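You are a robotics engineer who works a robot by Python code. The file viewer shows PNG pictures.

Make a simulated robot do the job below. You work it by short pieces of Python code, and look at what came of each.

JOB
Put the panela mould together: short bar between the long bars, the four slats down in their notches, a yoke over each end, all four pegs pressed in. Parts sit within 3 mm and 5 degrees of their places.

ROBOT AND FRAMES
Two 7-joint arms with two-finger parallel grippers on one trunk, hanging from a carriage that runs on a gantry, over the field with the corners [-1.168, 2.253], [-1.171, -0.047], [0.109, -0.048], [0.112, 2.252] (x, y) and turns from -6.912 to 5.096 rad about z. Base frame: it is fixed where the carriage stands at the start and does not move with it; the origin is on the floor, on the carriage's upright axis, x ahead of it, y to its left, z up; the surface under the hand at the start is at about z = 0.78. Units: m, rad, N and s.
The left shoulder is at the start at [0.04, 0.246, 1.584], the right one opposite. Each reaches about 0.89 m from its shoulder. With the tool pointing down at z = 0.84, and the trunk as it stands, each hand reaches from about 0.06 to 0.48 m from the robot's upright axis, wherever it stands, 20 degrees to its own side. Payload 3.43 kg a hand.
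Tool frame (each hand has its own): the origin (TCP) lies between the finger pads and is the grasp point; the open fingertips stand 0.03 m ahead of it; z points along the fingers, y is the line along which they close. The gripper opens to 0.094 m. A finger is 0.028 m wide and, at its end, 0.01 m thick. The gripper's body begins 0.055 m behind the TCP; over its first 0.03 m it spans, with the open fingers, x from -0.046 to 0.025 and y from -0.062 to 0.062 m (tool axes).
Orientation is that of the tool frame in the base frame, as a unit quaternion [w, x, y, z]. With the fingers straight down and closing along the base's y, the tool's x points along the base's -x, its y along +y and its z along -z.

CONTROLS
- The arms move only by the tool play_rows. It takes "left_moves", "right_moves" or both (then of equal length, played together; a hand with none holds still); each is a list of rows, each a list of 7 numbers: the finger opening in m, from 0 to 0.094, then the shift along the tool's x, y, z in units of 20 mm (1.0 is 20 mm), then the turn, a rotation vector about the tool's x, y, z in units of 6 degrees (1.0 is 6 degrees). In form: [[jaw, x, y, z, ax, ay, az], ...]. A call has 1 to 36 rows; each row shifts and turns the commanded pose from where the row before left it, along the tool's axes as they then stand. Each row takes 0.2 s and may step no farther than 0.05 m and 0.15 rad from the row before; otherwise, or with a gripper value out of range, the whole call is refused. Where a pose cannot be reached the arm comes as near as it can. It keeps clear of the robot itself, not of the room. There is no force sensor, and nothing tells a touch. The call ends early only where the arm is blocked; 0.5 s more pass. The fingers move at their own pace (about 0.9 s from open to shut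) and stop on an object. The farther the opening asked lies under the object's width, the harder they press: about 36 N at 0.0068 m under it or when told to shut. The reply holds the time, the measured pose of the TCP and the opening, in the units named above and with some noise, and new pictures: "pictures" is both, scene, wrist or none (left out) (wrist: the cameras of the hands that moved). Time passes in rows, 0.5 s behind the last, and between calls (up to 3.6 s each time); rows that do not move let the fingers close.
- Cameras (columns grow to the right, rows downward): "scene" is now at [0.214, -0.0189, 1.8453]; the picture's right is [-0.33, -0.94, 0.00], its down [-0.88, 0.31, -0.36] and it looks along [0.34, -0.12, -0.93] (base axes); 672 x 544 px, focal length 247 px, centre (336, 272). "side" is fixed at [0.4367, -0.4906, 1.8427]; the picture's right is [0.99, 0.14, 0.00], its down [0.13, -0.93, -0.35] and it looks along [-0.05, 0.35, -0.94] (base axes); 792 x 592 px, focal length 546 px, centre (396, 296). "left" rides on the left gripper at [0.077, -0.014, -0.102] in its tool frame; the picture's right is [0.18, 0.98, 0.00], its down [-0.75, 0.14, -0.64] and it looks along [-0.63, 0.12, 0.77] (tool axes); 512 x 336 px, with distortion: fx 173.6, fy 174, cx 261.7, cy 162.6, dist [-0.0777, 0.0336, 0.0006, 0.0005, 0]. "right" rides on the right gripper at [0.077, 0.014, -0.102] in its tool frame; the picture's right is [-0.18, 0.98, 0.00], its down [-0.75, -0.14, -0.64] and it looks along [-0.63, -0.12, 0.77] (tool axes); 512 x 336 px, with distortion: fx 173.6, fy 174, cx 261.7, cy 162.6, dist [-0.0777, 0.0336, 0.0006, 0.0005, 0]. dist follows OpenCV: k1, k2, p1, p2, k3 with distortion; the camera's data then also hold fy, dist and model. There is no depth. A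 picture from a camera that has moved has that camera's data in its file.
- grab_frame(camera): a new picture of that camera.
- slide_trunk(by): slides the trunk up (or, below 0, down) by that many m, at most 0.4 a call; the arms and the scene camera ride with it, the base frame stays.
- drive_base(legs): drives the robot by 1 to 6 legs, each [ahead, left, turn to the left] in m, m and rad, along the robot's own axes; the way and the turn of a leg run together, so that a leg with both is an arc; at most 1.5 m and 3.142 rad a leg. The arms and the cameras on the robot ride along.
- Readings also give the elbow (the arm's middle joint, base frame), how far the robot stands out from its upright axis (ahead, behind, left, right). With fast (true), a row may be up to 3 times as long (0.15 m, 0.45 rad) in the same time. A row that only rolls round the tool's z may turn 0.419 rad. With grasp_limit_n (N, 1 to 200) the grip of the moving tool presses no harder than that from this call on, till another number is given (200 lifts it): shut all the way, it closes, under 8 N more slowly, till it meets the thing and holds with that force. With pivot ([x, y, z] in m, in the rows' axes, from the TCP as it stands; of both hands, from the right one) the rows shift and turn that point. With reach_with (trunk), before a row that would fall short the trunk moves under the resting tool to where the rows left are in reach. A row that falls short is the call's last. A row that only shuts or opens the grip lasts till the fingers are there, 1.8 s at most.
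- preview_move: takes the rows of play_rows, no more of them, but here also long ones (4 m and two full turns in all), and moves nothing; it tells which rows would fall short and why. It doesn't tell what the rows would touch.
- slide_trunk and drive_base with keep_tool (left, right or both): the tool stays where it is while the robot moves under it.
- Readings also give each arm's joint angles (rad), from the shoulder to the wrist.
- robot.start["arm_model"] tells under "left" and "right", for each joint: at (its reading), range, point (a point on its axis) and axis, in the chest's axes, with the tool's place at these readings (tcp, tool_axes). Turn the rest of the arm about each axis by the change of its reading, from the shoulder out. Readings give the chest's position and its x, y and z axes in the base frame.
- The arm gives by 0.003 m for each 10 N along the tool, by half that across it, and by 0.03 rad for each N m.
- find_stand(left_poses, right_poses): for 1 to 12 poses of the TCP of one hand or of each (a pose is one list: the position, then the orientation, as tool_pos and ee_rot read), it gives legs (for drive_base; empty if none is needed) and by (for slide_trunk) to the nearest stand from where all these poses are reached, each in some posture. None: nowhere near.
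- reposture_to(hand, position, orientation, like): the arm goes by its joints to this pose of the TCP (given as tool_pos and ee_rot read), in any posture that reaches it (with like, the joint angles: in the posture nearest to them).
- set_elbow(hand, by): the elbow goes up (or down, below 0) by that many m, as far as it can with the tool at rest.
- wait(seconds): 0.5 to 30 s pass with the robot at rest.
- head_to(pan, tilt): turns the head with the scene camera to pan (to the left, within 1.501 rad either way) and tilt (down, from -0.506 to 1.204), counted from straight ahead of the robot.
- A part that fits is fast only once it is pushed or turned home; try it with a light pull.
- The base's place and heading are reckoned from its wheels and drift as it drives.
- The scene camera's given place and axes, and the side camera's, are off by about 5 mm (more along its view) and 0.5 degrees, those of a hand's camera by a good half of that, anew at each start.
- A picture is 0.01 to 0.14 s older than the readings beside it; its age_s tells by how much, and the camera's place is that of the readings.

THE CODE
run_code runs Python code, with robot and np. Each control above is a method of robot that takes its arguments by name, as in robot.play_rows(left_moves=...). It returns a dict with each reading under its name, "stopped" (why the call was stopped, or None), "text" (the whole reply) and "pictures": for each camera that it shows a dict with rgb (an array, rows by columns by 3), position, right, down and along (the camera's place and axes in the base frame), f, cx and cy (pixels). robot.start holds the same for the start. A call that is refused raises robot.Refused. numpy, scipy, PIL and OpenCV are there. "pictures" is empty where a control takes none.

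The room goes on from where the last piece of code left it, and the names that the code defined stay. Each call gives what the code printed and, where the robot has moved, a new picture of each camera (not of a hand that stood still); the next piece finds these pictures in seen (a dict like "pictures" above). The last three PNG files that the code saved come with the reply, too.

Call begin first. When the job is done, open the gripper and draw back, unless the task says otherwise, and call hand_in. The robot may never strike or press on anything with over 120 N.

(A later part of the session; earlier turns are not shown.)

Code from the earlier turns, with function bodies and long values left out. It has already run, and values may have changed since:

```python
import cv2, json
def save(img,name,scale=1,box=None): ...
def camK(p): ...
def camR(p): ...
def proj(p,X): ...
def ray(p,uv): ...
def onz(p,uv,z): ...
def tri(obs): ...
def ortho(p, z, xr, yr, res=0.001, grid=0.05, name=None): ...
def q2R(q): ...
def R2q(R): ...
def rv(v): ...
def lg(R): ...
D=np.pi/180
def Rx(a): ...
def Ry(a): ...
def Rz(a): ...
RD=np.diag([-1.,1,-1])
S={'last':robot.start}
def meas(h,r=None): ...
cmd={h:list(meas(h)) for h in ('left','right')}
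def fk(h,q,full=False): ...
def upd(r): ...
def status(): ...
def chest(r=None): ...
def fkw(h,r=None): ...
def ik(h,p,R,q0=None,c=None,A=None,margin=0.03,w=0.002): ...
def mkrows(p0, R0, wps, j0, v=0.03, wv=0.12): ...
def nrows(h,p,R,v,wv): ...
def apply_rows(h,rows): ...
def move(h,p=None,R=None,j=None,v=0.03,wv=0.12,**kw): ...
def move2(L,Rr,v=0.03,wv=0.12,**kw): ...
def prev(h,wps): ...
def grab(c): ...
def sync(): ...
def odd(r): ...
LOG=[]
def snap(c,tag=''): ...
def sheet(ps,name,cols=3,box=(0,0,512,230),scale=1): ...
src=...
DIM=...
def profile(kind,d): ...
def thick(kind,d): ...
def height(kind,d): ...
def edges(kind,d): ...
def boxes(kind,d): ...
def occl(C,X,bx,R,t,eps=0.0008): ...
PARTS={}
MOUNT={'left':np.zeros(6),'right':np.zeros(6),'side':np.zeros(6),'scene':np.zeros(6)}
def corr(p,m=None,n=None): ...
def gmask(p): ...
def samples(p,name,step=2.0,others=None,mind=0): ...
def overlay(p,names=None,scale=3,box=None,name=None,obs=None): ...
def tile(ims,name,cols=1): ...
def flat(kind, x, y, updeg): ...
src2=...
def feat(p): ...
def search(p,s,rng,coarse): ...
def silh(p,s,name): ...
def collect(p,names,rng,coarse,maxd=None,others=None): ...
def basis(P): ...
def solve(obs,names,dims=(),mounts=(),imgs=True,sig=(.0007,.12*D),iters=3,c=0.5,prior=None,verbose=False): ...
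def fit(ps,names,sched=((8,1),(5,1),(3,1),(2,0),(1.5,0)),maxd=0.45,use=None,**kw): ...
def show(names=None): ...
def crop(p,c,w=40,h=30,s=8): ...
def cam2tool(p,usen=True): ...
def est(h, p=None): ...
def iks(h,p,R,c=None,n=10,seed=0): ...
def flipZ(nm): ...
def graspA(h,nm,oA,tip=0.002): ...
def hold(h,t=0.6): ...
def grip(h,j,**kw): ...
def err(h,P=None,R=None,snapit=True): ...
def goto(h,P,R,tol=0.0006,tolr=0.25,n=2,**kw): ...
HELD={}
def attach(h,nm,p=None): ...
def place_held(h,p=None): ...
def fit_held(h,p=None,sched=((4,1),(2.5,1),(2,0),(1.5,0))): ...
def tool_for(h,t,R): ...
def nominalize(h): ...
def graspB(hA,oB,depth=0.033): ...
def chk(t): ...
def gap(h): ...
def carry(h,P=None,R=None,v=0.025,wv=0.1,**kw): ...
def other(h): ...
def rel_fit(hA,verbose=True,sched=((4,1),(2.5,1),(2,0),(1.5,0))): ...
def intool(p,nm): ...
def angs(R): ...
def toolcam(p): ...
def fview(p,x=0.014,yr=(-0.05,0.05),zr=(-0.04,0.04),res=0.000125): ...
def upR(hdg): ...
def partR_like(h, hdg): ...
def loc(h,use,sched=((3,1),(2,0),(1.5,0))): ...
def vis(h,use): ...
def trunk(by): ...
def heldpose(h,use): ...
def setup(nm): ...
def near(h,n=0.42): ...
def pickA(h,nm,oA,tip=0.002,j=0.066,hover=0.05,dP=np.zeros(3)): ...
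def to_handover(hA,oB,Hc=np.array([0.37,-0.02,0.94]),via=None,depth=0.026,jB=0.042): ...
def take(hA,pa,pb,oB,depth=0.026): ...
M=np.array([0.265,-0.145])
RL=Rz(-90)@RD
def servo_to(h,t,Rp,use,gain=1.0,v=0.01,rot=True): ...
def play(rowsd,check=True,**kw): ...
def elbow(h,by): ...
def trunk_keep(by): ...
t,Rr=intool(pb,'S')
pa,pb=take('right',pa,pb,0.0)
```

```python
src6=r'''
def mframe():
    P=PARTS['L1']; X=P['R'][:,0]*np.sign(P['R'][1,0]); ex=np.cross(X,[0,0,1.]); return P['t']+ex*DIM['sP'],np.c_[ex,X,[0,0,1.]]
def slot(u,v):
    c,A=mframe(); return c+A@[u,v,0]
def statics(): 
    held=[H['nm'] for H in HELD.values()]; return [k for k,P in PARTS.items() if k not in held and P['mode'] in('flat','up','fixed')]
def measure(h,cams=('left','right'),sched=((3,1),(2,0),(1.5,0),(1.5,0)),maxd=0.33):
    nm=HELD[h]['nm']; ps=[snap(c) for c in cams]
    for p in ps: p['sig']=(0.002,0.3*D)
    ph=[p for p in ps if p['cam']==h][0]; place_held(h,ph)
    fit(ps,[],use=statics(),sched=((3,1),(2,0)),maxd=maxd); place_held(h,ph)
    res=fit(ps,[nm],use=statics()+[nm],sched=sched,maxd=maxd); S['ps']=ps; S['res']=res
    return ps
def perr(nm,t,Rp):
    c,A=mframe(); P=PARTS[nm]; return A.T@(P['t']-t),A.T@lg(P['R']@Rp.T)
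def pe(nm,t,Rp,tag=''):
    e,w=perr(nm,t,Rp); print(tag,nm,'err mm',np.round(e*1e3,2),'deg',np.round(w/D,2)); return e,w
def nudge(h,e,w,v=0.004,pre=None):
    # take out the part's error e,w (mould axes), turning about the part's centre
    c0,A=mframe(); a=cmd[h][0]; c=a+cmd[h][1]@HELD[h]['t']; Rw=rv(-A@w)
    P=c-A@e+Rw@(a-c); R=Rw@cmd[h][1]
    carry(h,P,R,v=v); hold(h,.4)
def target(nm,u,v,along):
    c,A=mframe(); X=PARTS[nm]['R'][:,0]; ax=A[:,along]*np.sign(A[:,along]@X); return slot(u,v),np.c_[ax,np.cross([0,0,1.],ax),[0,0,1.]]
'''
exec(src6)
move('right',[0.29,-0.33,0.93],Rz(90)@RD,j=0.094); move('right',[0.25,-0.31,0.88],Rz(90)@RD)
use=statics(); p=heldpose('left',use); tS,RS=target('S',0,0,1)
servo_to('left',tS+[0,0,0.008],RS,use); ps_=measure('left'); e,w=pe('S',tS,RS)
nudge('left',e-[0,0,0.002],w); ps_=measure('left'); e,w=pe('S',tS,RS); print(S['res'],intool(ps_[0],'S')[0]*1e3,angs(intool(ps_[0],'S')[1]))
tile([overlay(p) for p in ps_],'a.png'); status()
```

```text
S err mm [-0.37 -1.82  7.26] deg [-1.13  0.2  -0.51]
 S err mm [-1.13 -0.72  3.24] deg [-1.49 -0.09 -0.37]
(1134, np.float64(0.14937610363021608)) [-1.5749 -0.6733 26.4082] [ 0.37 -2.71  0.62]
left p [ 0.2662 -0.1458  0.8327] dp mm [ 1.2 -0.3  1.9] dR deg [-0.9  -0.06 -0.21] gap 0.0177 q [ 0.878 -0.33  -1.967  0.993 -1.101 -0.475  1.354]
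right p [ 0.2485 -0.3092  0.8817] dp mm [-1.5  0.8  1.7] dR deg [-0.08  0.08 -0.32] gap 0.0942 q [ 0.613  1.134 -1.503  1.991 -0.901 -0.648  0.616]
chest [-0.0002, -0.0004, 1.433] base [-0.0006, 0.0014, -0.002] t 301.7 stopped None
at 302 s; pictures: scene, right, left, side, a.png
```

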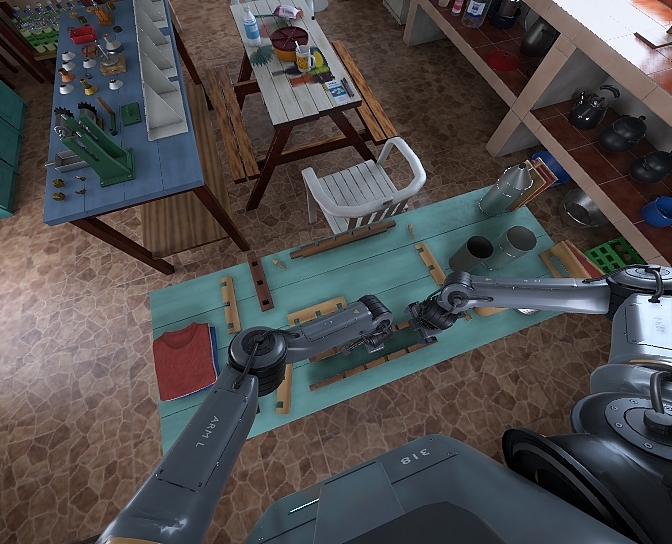

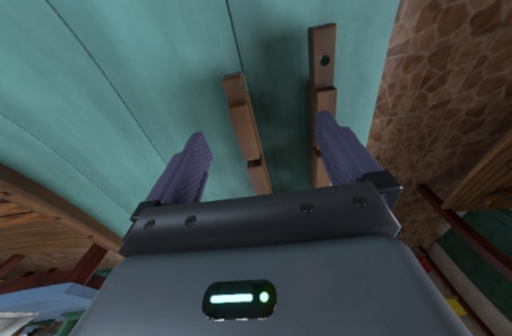

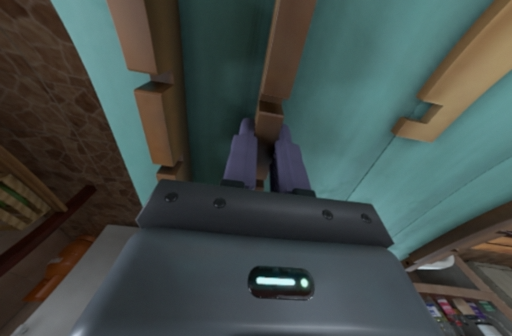

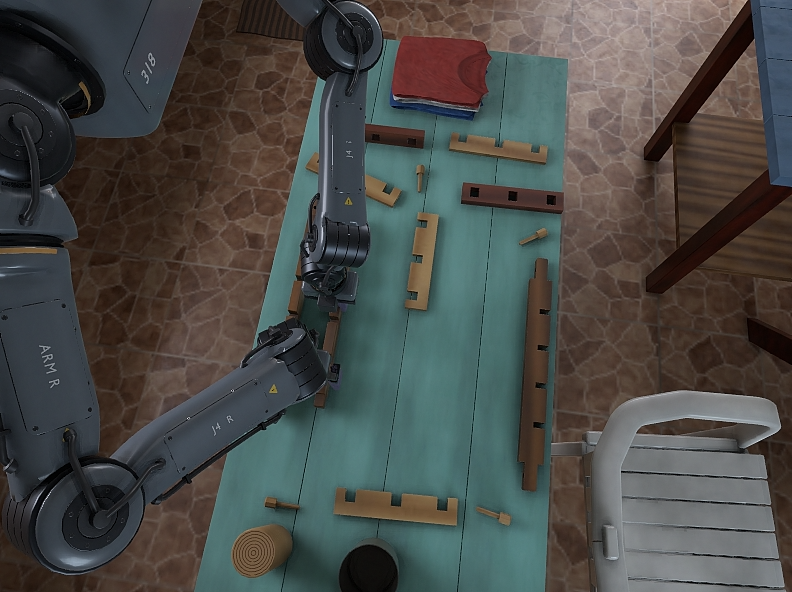

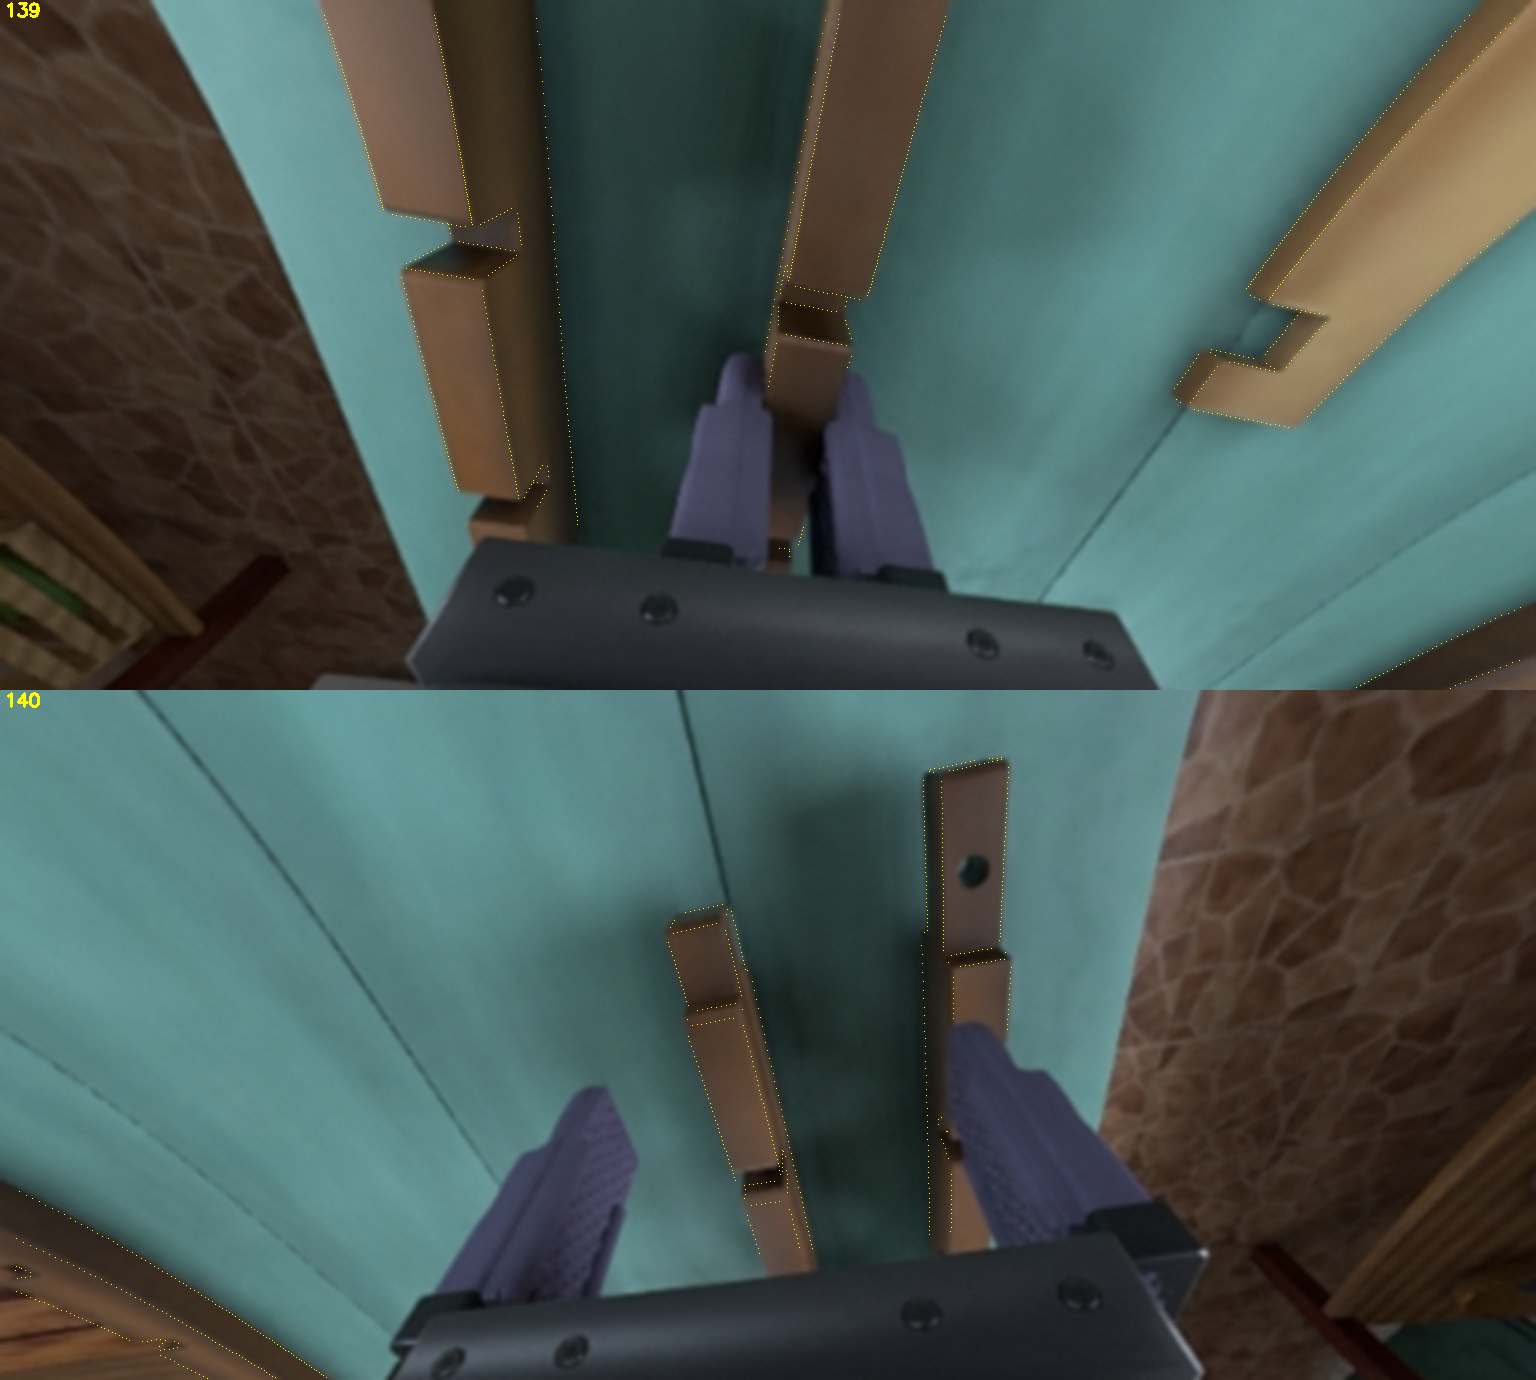

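```python
yaw=np.arctan2(cmd['left'][1][1,1],cmd['left'][1][0,1])/D-90; print(yaw,angs(cmd['left'][1]))
carry('left',cmd['left'][0]+[0,0,0.004],Rz(yaw)@RD,v=0.003); hold('left',.4)
def score(ps,nm,maxd=0.33):
    obs=[]
    for p in ps: obs+=[o for o in collect(p,[nm],1.5,0,maxd)]
    s=0
    for o in obs:
        q=corr(o['p']); P=PARTS[nm]; A,B=edges(P['k'],DIM); f=o['fr'][:,None]
        r=((proj(q,(A[o['ei']]*(1-f)+B[o['ei']]*f)@P['R'].T+P['t'])-o['m'])*o['n']).sum(1); s+=(o['w']*np.exp(-(r/.5)**2)).sum()
    return s
ps_=[snap('left'),snap('right')]
for p in ps_: p['sig']=(0.002,0.3*D)
place_held('left',ps_[0]); fit(ps_,[],use=statics(),sched=((3,1),(2,0)),maxd=.33); n0=[p['n'].copy() for p in ps_]
N=np.round(HELD['left']['R'])
for pit in (-1.5,-0.75,0,0.75,1.5):
    for p,n in zip(ps_,n0): p['n']=n.copy()
    HELD['left']['R']=Ry(pit)@N; place_held('left',ps_[0])
    res=fit(ps_,['S'],use=statics()+['S'],sched=((3,1),(2,0),(1.5,0),(1.5,0)),maxd=.33)
    t,Rr=intool(ps_[0],'S'); print(pit,round(score(ps_,'S')),np.round(t*1e3,1),angs(Rr),end=' '); pe('S',tS,RS)
```

```text
-89.47243752731778 [ 1.87 -0.27  0.53]
-1.5 187 [-1.6 -0.6 27.3] [ 0.6  -1.99  0.45]  S err mm [-0.38 -0.93  5.6 ] deg [-2.01  0.64 -0.21]
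-0.75 187 [-1.6 -0.5 27.3] [ 0.59 -1.99  0.44]  S err mm [-0.38 -0.93  5.59] deg [-2.01  0.62 -0.21]
0 188 [-1.6 -0.6 27.3] [ 0.6  -2.01  0.45]  S err mm [-0.38 -0.92  5.61] deg [-2.03  0.64 -0.22]
0.75 187 [-1.6 -0.6 27.3] [ 0.58 -2.02  0.45]  S err mm [-0.38 -0.94  5.62] deg [-2.04  0.62 -0.22]
1.5 187 [-1.6 -0.6 27.3] [ 0.6  -2.03  0.45]  S err mm [-0.39 -0.95  5.62] deg [-2.05  0.63 -0.22]
at 303 s; pictures: scene, left, side
```

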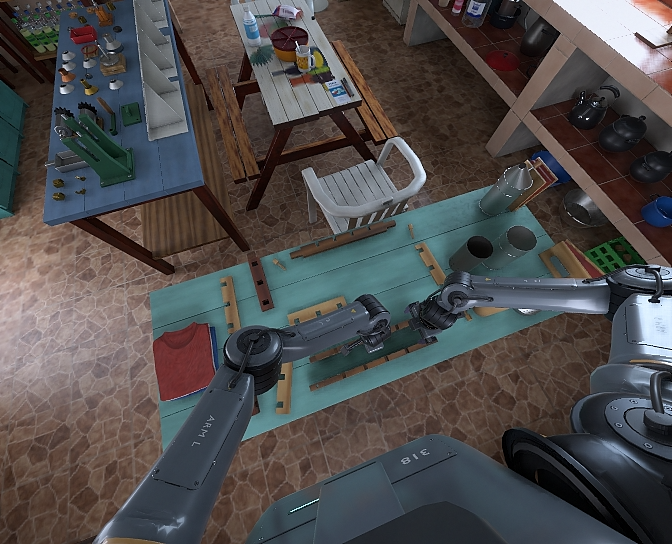

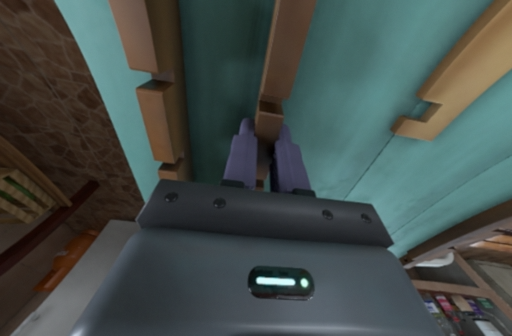

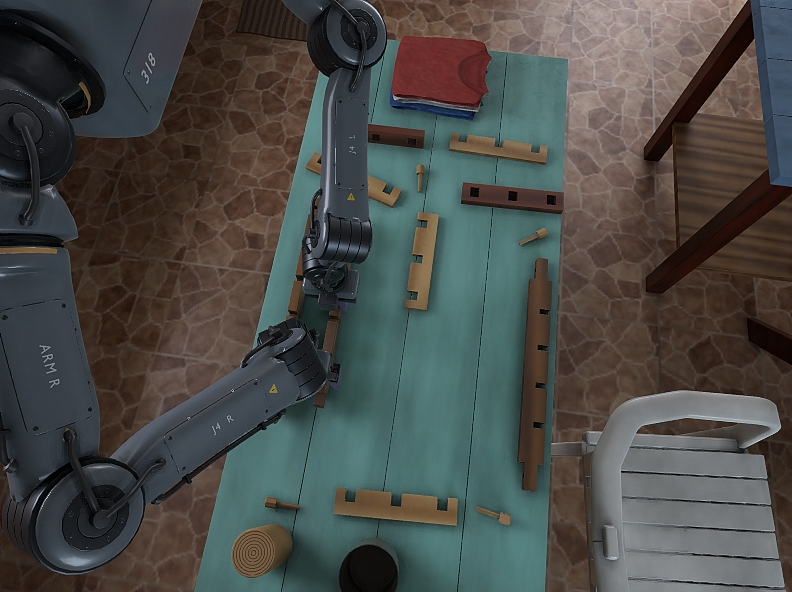

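```python
ims=[overlay(ps_[1],box=(200,10,360,200),scale=5)]
for p,n in zip(ps_,n0): p['n']=n.copy()
HELD['left']['R']=N.copy(); place_held('left',ps_[0]); pe('S',tS,RS)
ims.append(overlay(ps_[1],box=(200,10,360,200),scale=5))
tile(ims,'a.png',2); print([np.round(n[:3]*1e3,1) for n in n0],[np.round(n[3:]/D,2) for n in n0],HELD)
```

```text
S err mm [-0.48  0.51  7.  ] deg [-0.03  0.04  0.24]
[array([-0.2, -0.9,  0.1]), array([-0.4,  0.6, -1.1])] [array([-0.  ,  0.03,  0.08]), array([ 0.04, -0.11,  0.07])] {'left': {'nm': 'S', 't': array([-0.0001, -0.0007,  0.0259]), 'R': array([[ 1.,  0.,  0.],
       [ 0., -1.,  0.],
       [ 0.,  0., -1.]])}}
at 303 s; pictures: a.png
```

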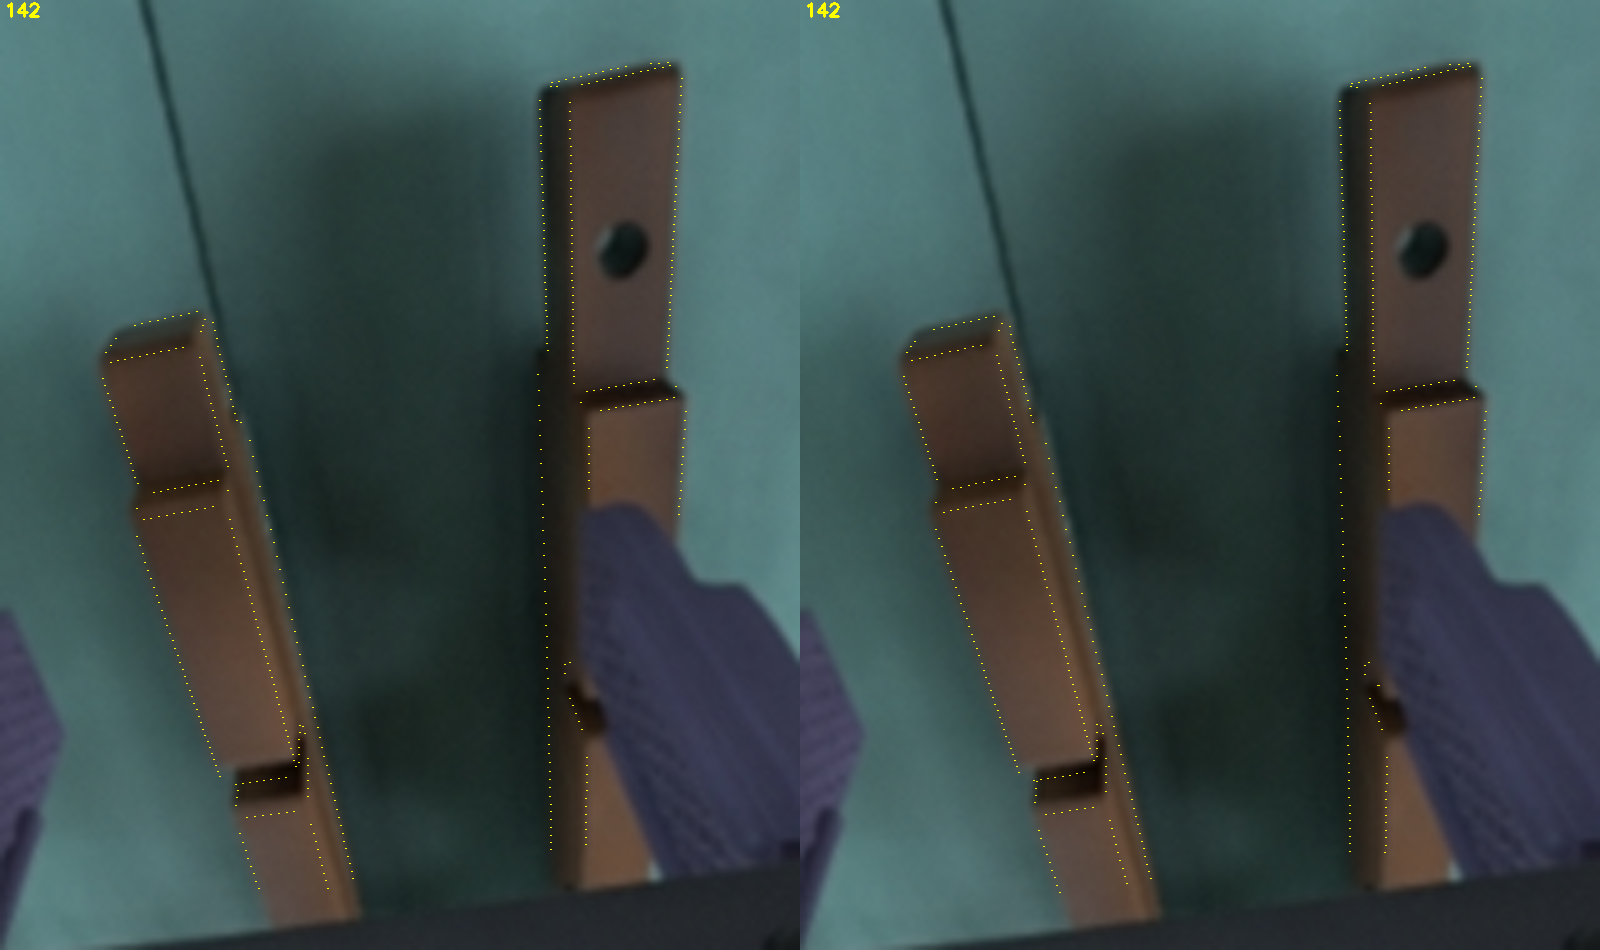

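```python
def basis(P):
    md=P['mode']; I=np.eye(6)
    if md=='free': return I
    if md=='fixed': return np.zeros((6,0))
    if md=='upz': return I[:,[0,1,2,5]]
    return I[:,[0,1,5]]
nudge('left',np.array([-0.0005,0.0005,0.0065]),np.zeros(3),v=0.002); status()
grip('left',0.03); del HELD['left']; setup('S'); hold('left',.4)
def measure_static(nms,cams=('left','right'),sched=((2.5,0),(2,0),(1.5,0),(1.5,0)),maxd=0.33,extra=()):
    ps=[snap(c) for c in cams]
    for p in ps: p['sig']=(0.002,0.3*D)
    fit(ps,[],use=[k for k in statics() if k not in nms],sched=((3,1),(2,0)),maxd=maxd)
    S['res']=fit(ps+list(extra),nms,use=statics(),sched=sched,maxd=maxd); return ps
ps_=measure_static(['S']); pe('S',tS,RS); print(S['res'],[np.round(p['n'][:3]*1e3,1) for p in ps_],[np.round(p['n'][3:]/D,2) for p in ps_]); print(intool(ps_[0],'S')[0]*1e3,angs(intool(ps_[0],'S')[1]))
tile([overlay(ps_[1],box=(200,10,360,200),scale=5),overlay(ps_[0],box=(130,10,290,200),scale=5)],'a.png',2)
```

```text
left p [ 0.2658 -0.1441  0.8308] dp mm [0.3 1.9 2.5] dR deg [ 0.4   0.08 -0.2 ] gap 0.0177 q [ 0.876 -0.321 -1.963  0.997 -1.089 -0.468  1.34 ]
right p [ 0.2486 -0.3087  0.8815] dp mm [-1.4  1.3  1.5] dR deg [-0.08  0.08 -0.32] gap 0.0942 q [ 0.613  1.134 -1.503  1.991 -0.901 -0.648  0.616]
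chest [-0.0001, -0.0002, 1.433] base [-0.0006, 0.0014, -0.002] t 304.5 stopped None
 S err mm [-0.4 -0.6  0. ] deg [ 0.    0.   -0.06]
(1228, np.float64(0.16494353948807794)) [array([-1.2,  0.4, -0.2]), array([-1.8,  0.2, -1.8])] [array([ 0.06, -0.08,  0.01]), array([ 0.3 , -0.48, -0.04])]
[-0.9877 -1.2085 26.5021] [0.3  0.13 0.23]
at 306 s; pictures: scene, left, side, a.png
```

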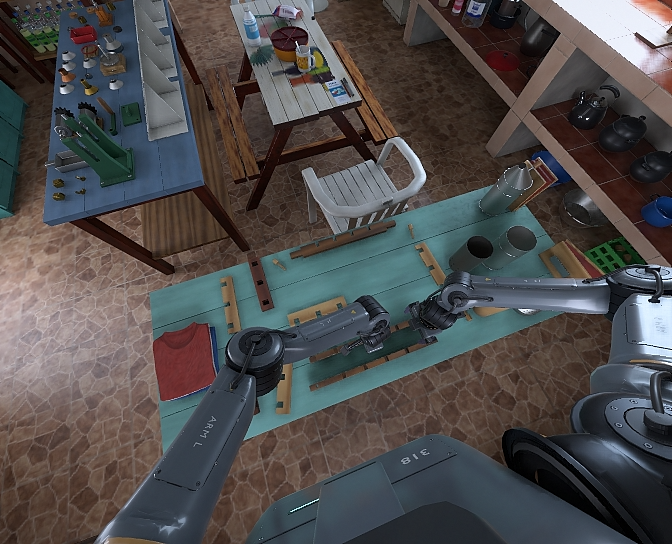

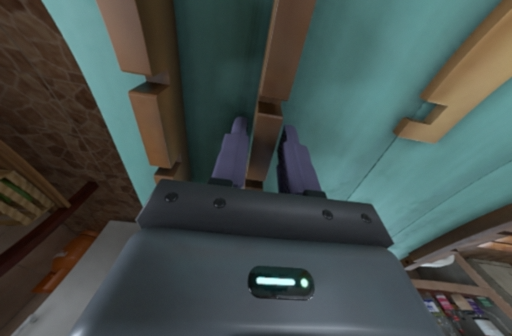

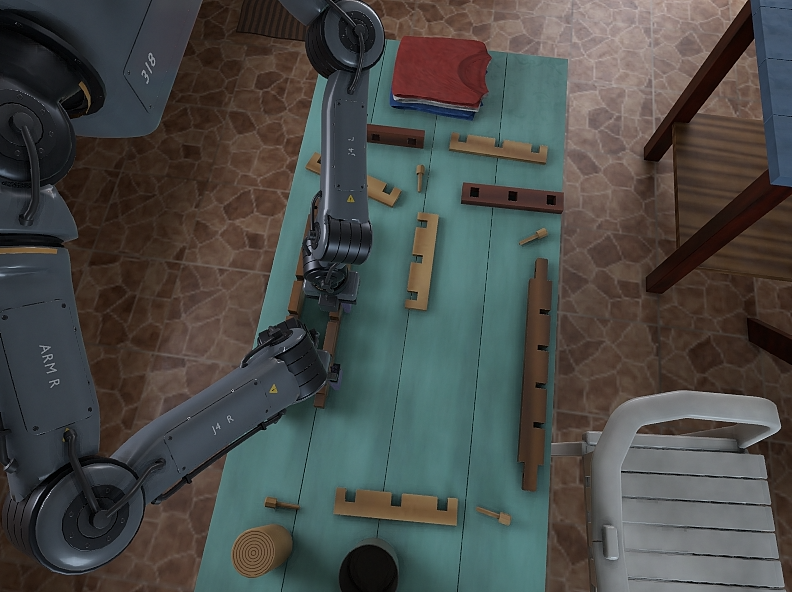

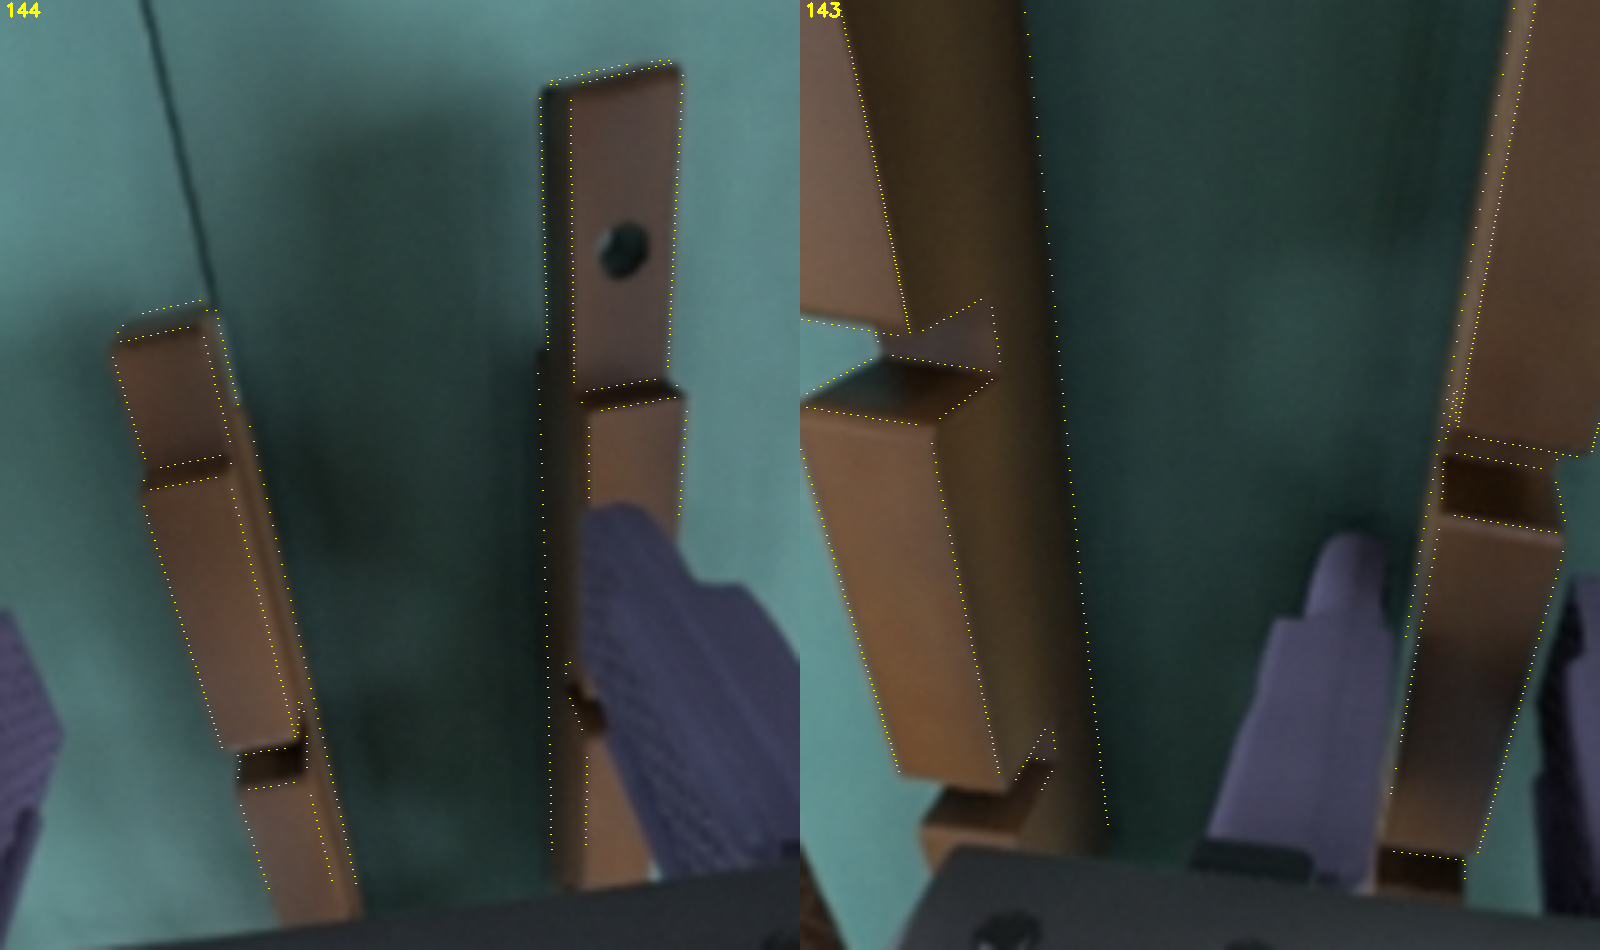

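```python
V2=list(ps_)
def look(h,P,R,j=0.094):
    move(h,P,R,j=j); hold(h,.4); p=snap(h); p['sig']=(0.001,0.2*D); return p
move('left',cmd['left'][0]+[0,0,0.05],v=0.012,j=0.03)
V2.append(look('left',[0.225,-0.12,0.885],RL))
V2.append(look('left',[0.225,-0.04,0.885],RL))
V2.append(look('left',[0.225,0.03,0.88],RL))
V2.append(look('left',[0.26,0.04,0.885],Rz(-30)@RD))
move('left',[0.30,0.12,0.92],Rz(-40)@RD)
V2.append(look('right',[0.225,-0.32,0.88],Rz(90)@RD))
V2.append(look('right',[0.225,-0.24,0.885],Rz(90)@RD))
V2.append(look('right',[0.225,-0.15,0.885],Rz(90)@RD))
V2.append(look('right',[0.24,-0.15,0.90],Rz(20)@RD))
V2.append(look('right',[0.24,-0.28,0.89],Rz(10)@RD))
print(fit(V2,[],use=statics(),sched=((3,1),(2,0)),maxd=.33))
bd=('bH','bT','bL','tH','tl','ts','bP','bN','bD'); D0=dict(DIM)
print(fit(V2,['L1','S'],use=statics(),sched=((2.5,0),(2,0),(1.5,0),(1.5,0)),maxd=.33,dims=bd))
print({k:(round(float(D0[k])*1e3,2),round(float(DIM[k])*1e3,2)) for k in bd}); tS,RS=target('S',0,0,1); pe('S',tS,RS); show(['L1','S'])
for p in V2: print(p['id'],np.round(p['n'][:3]*1e3,1),np.round(p['n'][3:]/D,2))
sheet(V2,'a.png'); tile([overlay(V2[4]),overlay(V2[6])],'b.png')
```

```text
(8760, np.float64(0.21084732176890875))
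(8760, np.float64(0.1841851989248343))
{'bH': (44.87, 44.67), 'bT': (17.12, 17.49), 'bL': (364.78, 363.27), 'tH': (22.77, 22.52), 'tl': (47.4, 47.6), 'ts': (23.86, 23.65), 'bP': (74.91, 74.59), 'bN': (10.61, 10.79), 'bD': (22.35, 21.56)}
 S err mm [ 0.11 -0.68  0.  ] deg [0.  0.  0.1]
L1 up t [ 182.3 -145.4  802.5] X hdg 90.09 Xz 0.00 Yz 0.00 Zz 90.00
S up t [ 265.4 -145.9  802.5] X hdg 90.20 Xz 0.00 Yz 0.00 Zz 90.00
143 [-0.8  0.8  0. ] [-0.04  0.03 -0.03]
144 [-1.1  0.7  0.1] [ 0.21 -0.21 -0.11]
145 [-0.3  1.5 -0.3] [-0.22  0.1   0.06]
146 [ 0.3 -0.5  0.9] [-0.06  0.22  0.11]
147 [-0.6  1.8  0.6] [-0.12  0.27  0.11]
148 [ 0.4 -0.6  0.9] [-0.12 -0.01 -0.04]
149 [-1.1  0.9  0.2] [ 0.18  0.04 -0.06]
150 [-1.3  0.9 -0.9] [ 0.19 -0.17 -0.18]
151 [-0.4 -0.3  0.9] [-0.05  0.08 -0.02]
152 [-1.5  0.5 -0.3] [ 0.25 -0.53 -0.09]
153 [-1.1  0.8 -0.6] [-0.05 -0.43 -0.16]
at 325 s; pictures: scene, right, left, side, a.png, b.png
```

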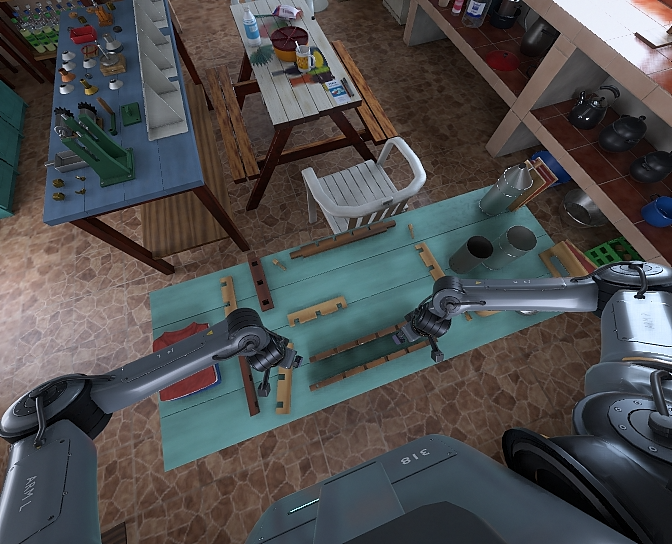

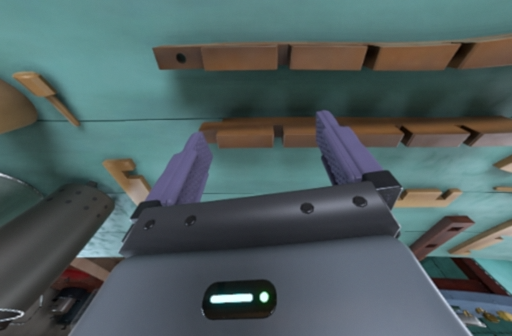

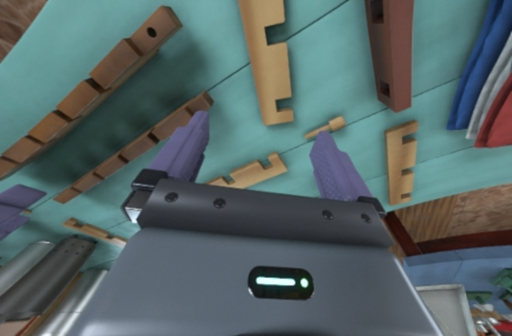

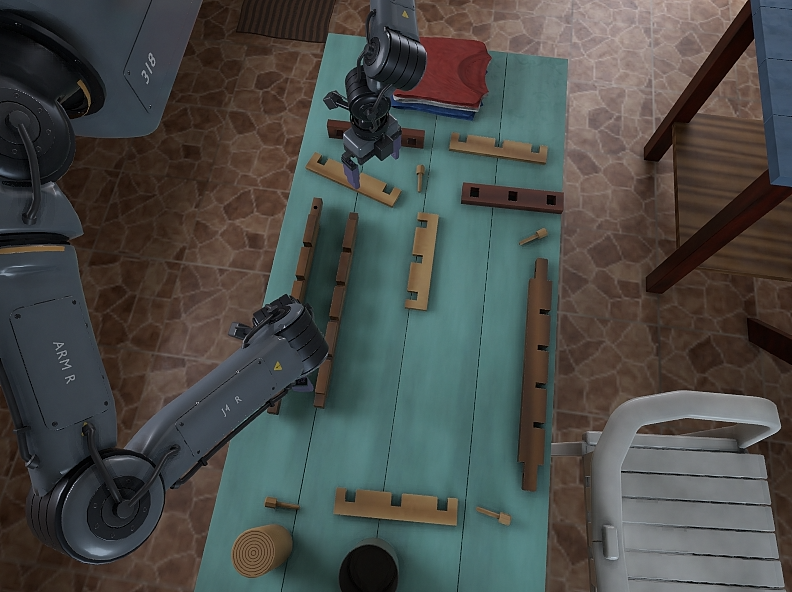

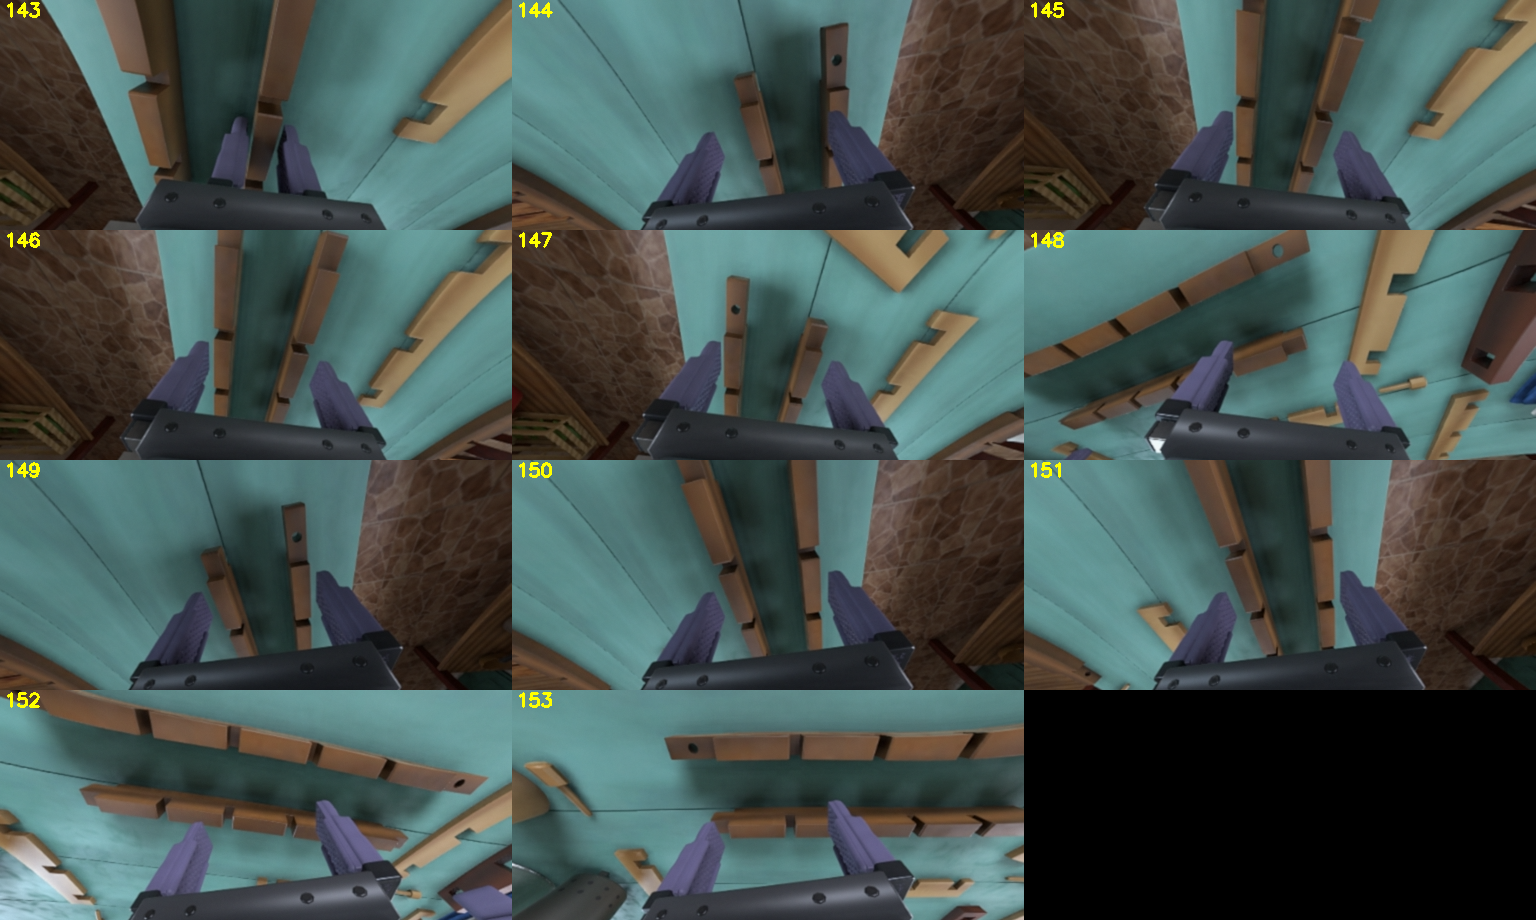

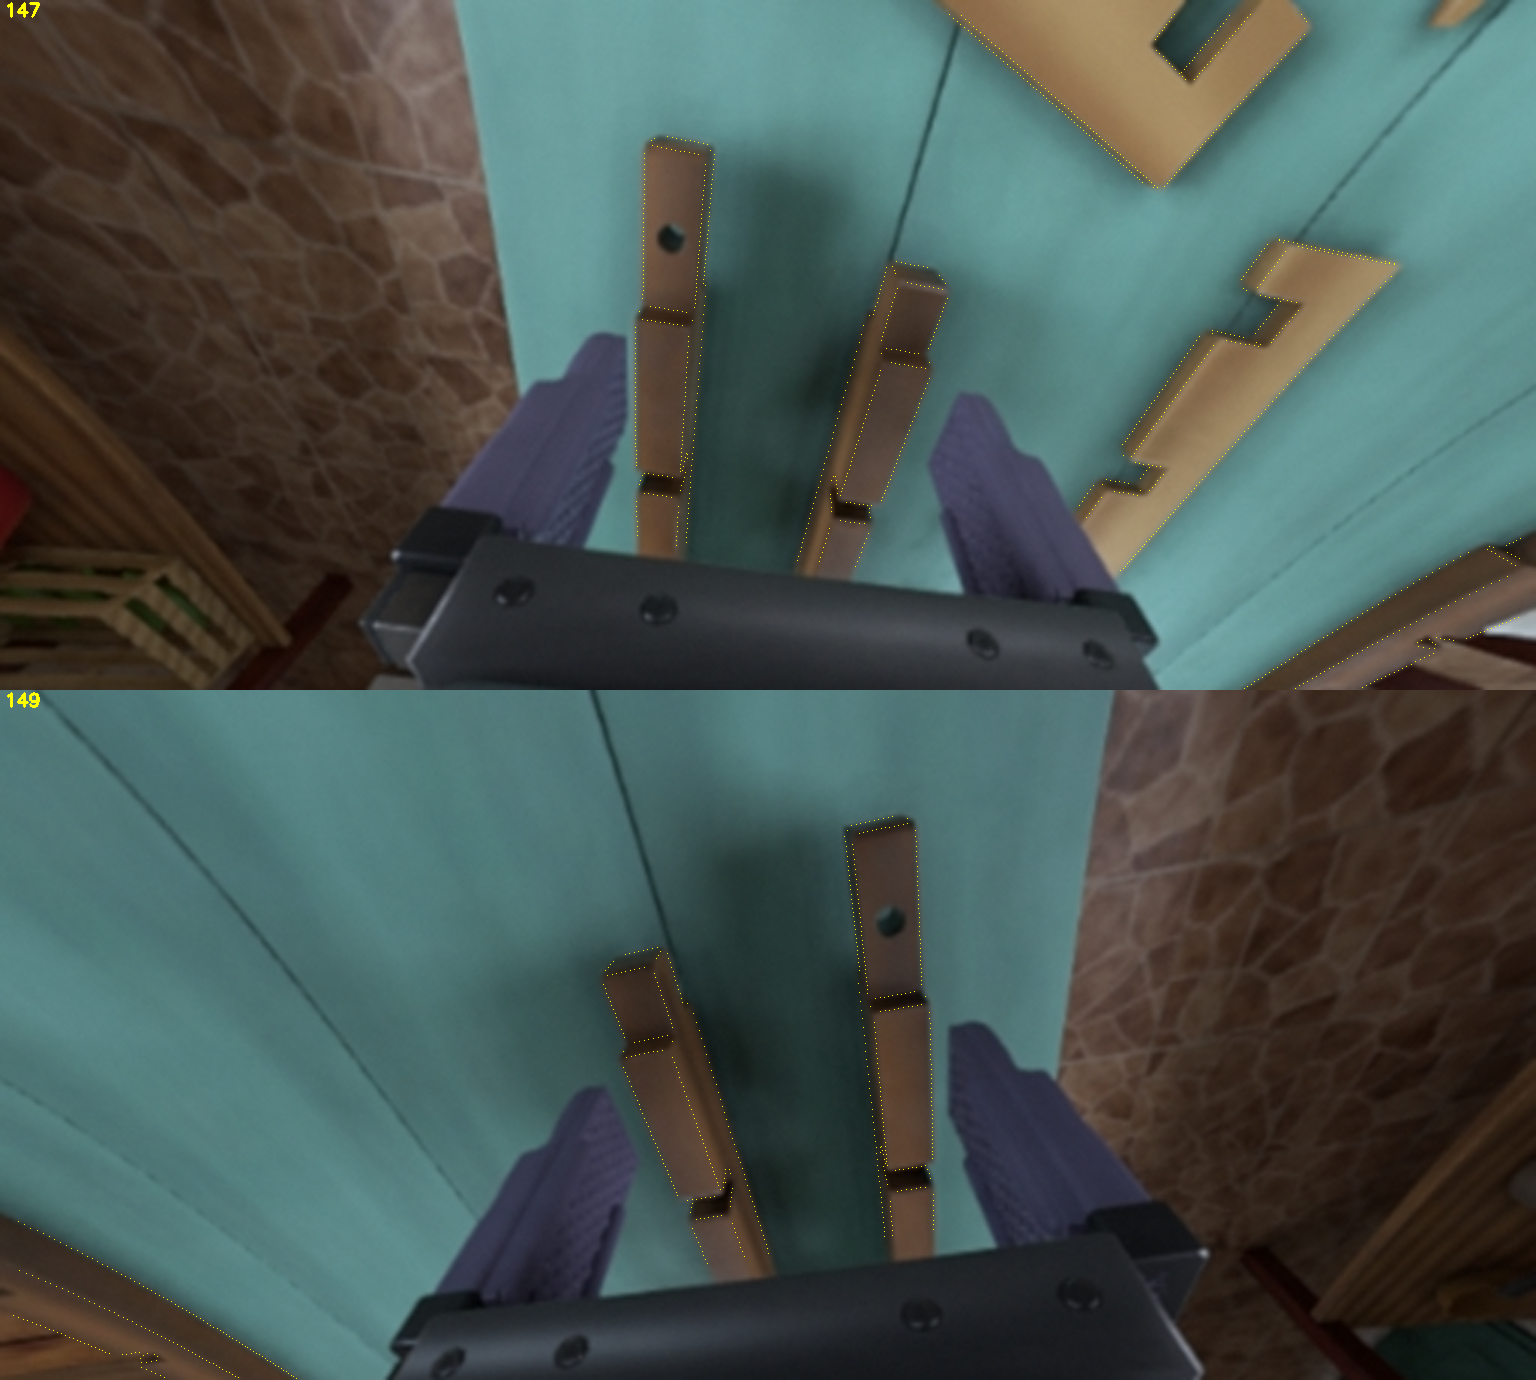

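```python
src7=r'''
DIM.setdefault('r',0.0007); OPT=dict(gamma=1.0)
def enormals(kind):
    L,T=profile(kind,DIM); N1=[];N2=[];CV=[]
    for l in L:
        n=len(l); d=np.roll(l,-1,0)-l; d/=np.linalg.norm(d,axis=1,keepdims=True); nn=np.c_[d[:,1],np.zeros(n),-d[:,0]]
        dp=np.roll(d,1,0); cv=(dp[:,0]*d[:,1]-dp[:,1]*d[:,0])>0; Y=np.tile([0,1.,0],(n,1))
        N1+=[Y,-Y,np.roll(nn,1,0)]; N2+=[nn,nn,nn]; CV+=[np.ones(n,bool),np.ones(n,bool),cv]
    return np.vstack(N1),np.vstack(N2),np.concatenate(CV)
EN={k:enormals(k) for k in 'LSsy'}
def bevel(o,q):
    P=PARTS[o['nm']]; A,B=edges(P['k'],DIM); ei=o['ei']; f=o['fr'][:,None]; x=A[ei]*(1-f)+B[ei]*f
    n1,n2,cv=[a[ei] for a in EN[P['k']]]; v=(q['position']-P['t'])@P['R']-x; a=(v*n1).sum(1); b=(v*n2).sum(1); h=np.hypot(a,b)
    sil=(a*b<0); c1=np.where(sil,np.abs(b)/h,.7071); c2=np.where(sil,np.abs(a)/h,.7071)
    return ((c1-1)[:,None]*n1+(c2-1)[:,None]*n2)*cv[:,None]
def feat(p):
    if p.get('Fg')!=OPT['gamma']:
        im=p['rgb'].astype(np.float32); w=(im[...,0]-im[...,1])/(im[...,0]+im[...,1]+25)
        p['F']=np.dstack([(im/255)**OPT['gamma']*255,w*250]).astype(np.float32); p['Fg']=OPT['gamma']
    return p['F']
def search(p,s,rng,coarse):
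    F=feat(p); ts=np.arange(-rng-1.5,rng+1.51,.25); n=len(s['uv']); prof=np.zeros((n,len(ts),4),np.float32)
    for a in (-1,0,1):
        xy=(s['uv'][:,None,:]+s['nm'][:,None,:]*ts[None,:,None]+a*s['tg'][:,None,:]).astype(np.float32)
        prof+=cv2.remap(F,xy[...,0],xy[...,1],cv2.INTER_CUBIC,borderMode=cv2.BORDER_REPLICATE)/3
    g=(prof[:,6:]-prof[:,:-6])/1.5; tt=ts[3:-3]; G=OPT['gamma']
    if G!=1:
        m=np.clip(prof[...,:3].mean(1,keepdims=True),2,255)/255; g[...,:3]/=G*m**((G-1)/G)
    mag=np.abs(g[...,3]) if coarse else np.linalg.norm(g[...,:3],axis=2)
    pk=np.zeros_like(mag,bool); pk[:,1:-1]=(mag[:,1:-1]>=mag[:,:-2])&(mag[:,1:-1]>mag[:,2:])
    sc=mag*pk*np.exp(-.5*(tt/(rng*.8))**2)*(np.abs(tt)<=rng); k=np.clip(sc.argmax(1),1,len(tt)-2); i=np.arange(n)
    a,b,c=mag[i,k-1],mag[i,k],mag[i,k+1]; off=tt[k]+.25*np.clip(.5*(a-c)/(a-2*b+c-1e-9),-1,1)
    return off,b,(sc[i,k]>0)&(b>(8 if coarse else 5))
'''
exec(src7)
s=src2[src2.index('def solve('):src2.index('def show(')]
s=s.replace("X=(A[ei]*(1-f)+B[ei]*f)@P['R'].T+P['t'];","bv=o['bv'] if 'bv' in o else o.setdefault('bv',bevel(o,q)); X=(A[ei]*(1-f)+B[ei]*f+DIM['r']*bv)@P['R'].T+P['t'];")
s=s.replace("dX=(dA[ei]*(1-f)+dB[ei]*f)@P['R'].T","dX=(dA[ei]*(1-f)+dB[ei]*f+(d=='r')*bv)@P['R'].T")
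s=s.replace("obs+=collect(p,use or names,rng if w else min(rng,3),co,maxd if w else None)","pp=p.get('parts'); obs+=collect(p,[k for k in (use or names) if k in (pp or cur())],rng if w else min(rng,3),co,maxd if w else None,others=pp or cur())")
exec(s); srcsolve=s
def cur(): return [k for k in PARTS if '_' not in k]
def statics():
    held=[H['nm'] for H in HELD.values()]; return [k for k in cur() if k not in held and PARTS[k]['mode'] in('flat','up','fixed')]
def near(h,n=0.42): return statics()
_s=src[src.index('def samples('):src.index('def tile(')].replace('others is not None else PARTS','others is not None else cur()').replace('names is not None else PARTS','names is not None else cur()'); exec(_s)
PARTS['L1_0']=flat('L',.3995,-.4247,90.73); PARTS['S_0']=flat('S',.5212,-.1619,2.45); PARTS['y1_0']=flat('y',.3474,-.2204,-0.96)
for p in LOG[:21]: p['parts']=['L1_0','S_0','y1_0','L2','s1','s2','s3','s4','y2']
for p in V2: p['parts']=cur(); p['sig']=(.0007,.12*D)
ALL=[p for p in LOG[:21] if p['cam']!='side']+V2; an=list(PARTS)
for G in (1.0,2.2,1.5):
    OPT['gamma']=G
    print(G,fit(ALL,an,sched=((2,0),(1.5,0),(1.5,0)),maxd=.33,dims=tuple(DIM),mounts=('left','right')))
    print({k:round(float(v)*1e3,2) for k,v in DIM.items()}); tS,RS=target('S',0,0,1); pe('S',tS,RS)
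    print('rms n',np.sqrt(np.mean([p['n']**2 for p in ALL],0))*np.r_[[1e3]*3,[1/D]*3],[(MOUNT[k][:3]*1e3,MOUNT[k][3:]/D) for k in('left','right')])
```

```text
1.0 (23151, np.float64(0.1602199469818702))
{'bH': 44.72, 'bT': 17.42, 'bL': 363.77, 'tH': 22.69, 'tl': 47.48, 'ts': 23.86, 'bP': 74.72, 'bN': 10.75, 'bD': 22.21, 'sL': 219.96, 'sH': 44.97, 'sT': 9.35, 'sP': 82.94, 'sN': 18.6, 'sD': 22.57, 'yL': 219.3, 'yH': 44.59, 'yT': 16.85, 'yW': 18.6, 'yM': 23.32, 'zt': 780.22, 'r': 0.13}
 S err mm [ 0.15 -0.69  0.  ] deg [0.  0.  0.1]
rms n [0.5334 0.6586 0.519  0.0952 0.1064 0.1003] [(array([-0.2665,  0.0436, -3.7325]), array([-0.3257, -0.3212,  0.0716])), (array([ 1.3971, -0.2397,  1.2965]), array([ 0.2773,  0.2701, -0.003 ]))]
2.2 (22960, np.float64(0.15800214699336287))
{'bH': 44.94, 'bT': 17.45, 'bL': 363.93, 'tH': 22.92, 'tl': 47.68, 'ts': 23.92, 'bP': 74.8, 'bN': 11.22, 'bD': 22.75, 'sL': 219.56, 'sH': 44.56, 'sT': 9.52, 'sP': 82.94, 'sN': 19.06, 'sD': 22.69, 'yL': 219.42, 'yH': 44.68, 'yT': 17.14, 'yW': 19.34, 'yM': 23.94, 'zt': 780.02, 'r': -0.09}
 S err mm [ 0.52 -0.68  0.  ] deg [0.   0.   0.11]
rms n [0.4879 0.6411 0.5581 0.0915 0.0797 0.0993] [(array([-0.2748, -0.1681, -3.8566]), array([-0.3779, -0.3265,  0.0769])), (array([ 1.3321, -0.1165,  1.2545]), array([0.3241, 0.2935, 0.0208]))]
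1.5 (23120, np.float64(0.15370071819201964))
{'bH': 44.78, 'bT': 17.42, 'bL': 363.85, 'tH': 22.79, 'tl': 47.56, 'ts': 23.89, 'bP': 74.77, 'bN': 10.98, 'bD': 22.45, 'sL': 219.74, 'sH': 44.77, 'sT': 9.4, 'sP': 82.94, 'sN': 18.82, 'sD': 22.62, 'yL': 219.32, 'yH': 44.61, 'yT': 16.94, 'yW': 18.99, 'yM': 23.63, 'zt': 780.16, 'r': 0.01}
 S err mm [ 0.32 -0.68  0.  ] deg [0.  0.  0.1]
rms n [0.5126 0.6515 0.531  0.0936 0.093  0.1007] [(array([-0.2644, -0.0406, -3.7726]), array([-0.3436, -0.3245,  0.076 ])), (array([ 1.3691, -0.2023,  1.294 ]), array([0.2938, 0.2824, 0.0093]))]
at 325 s; pictures: none, as the robot has not moved
```

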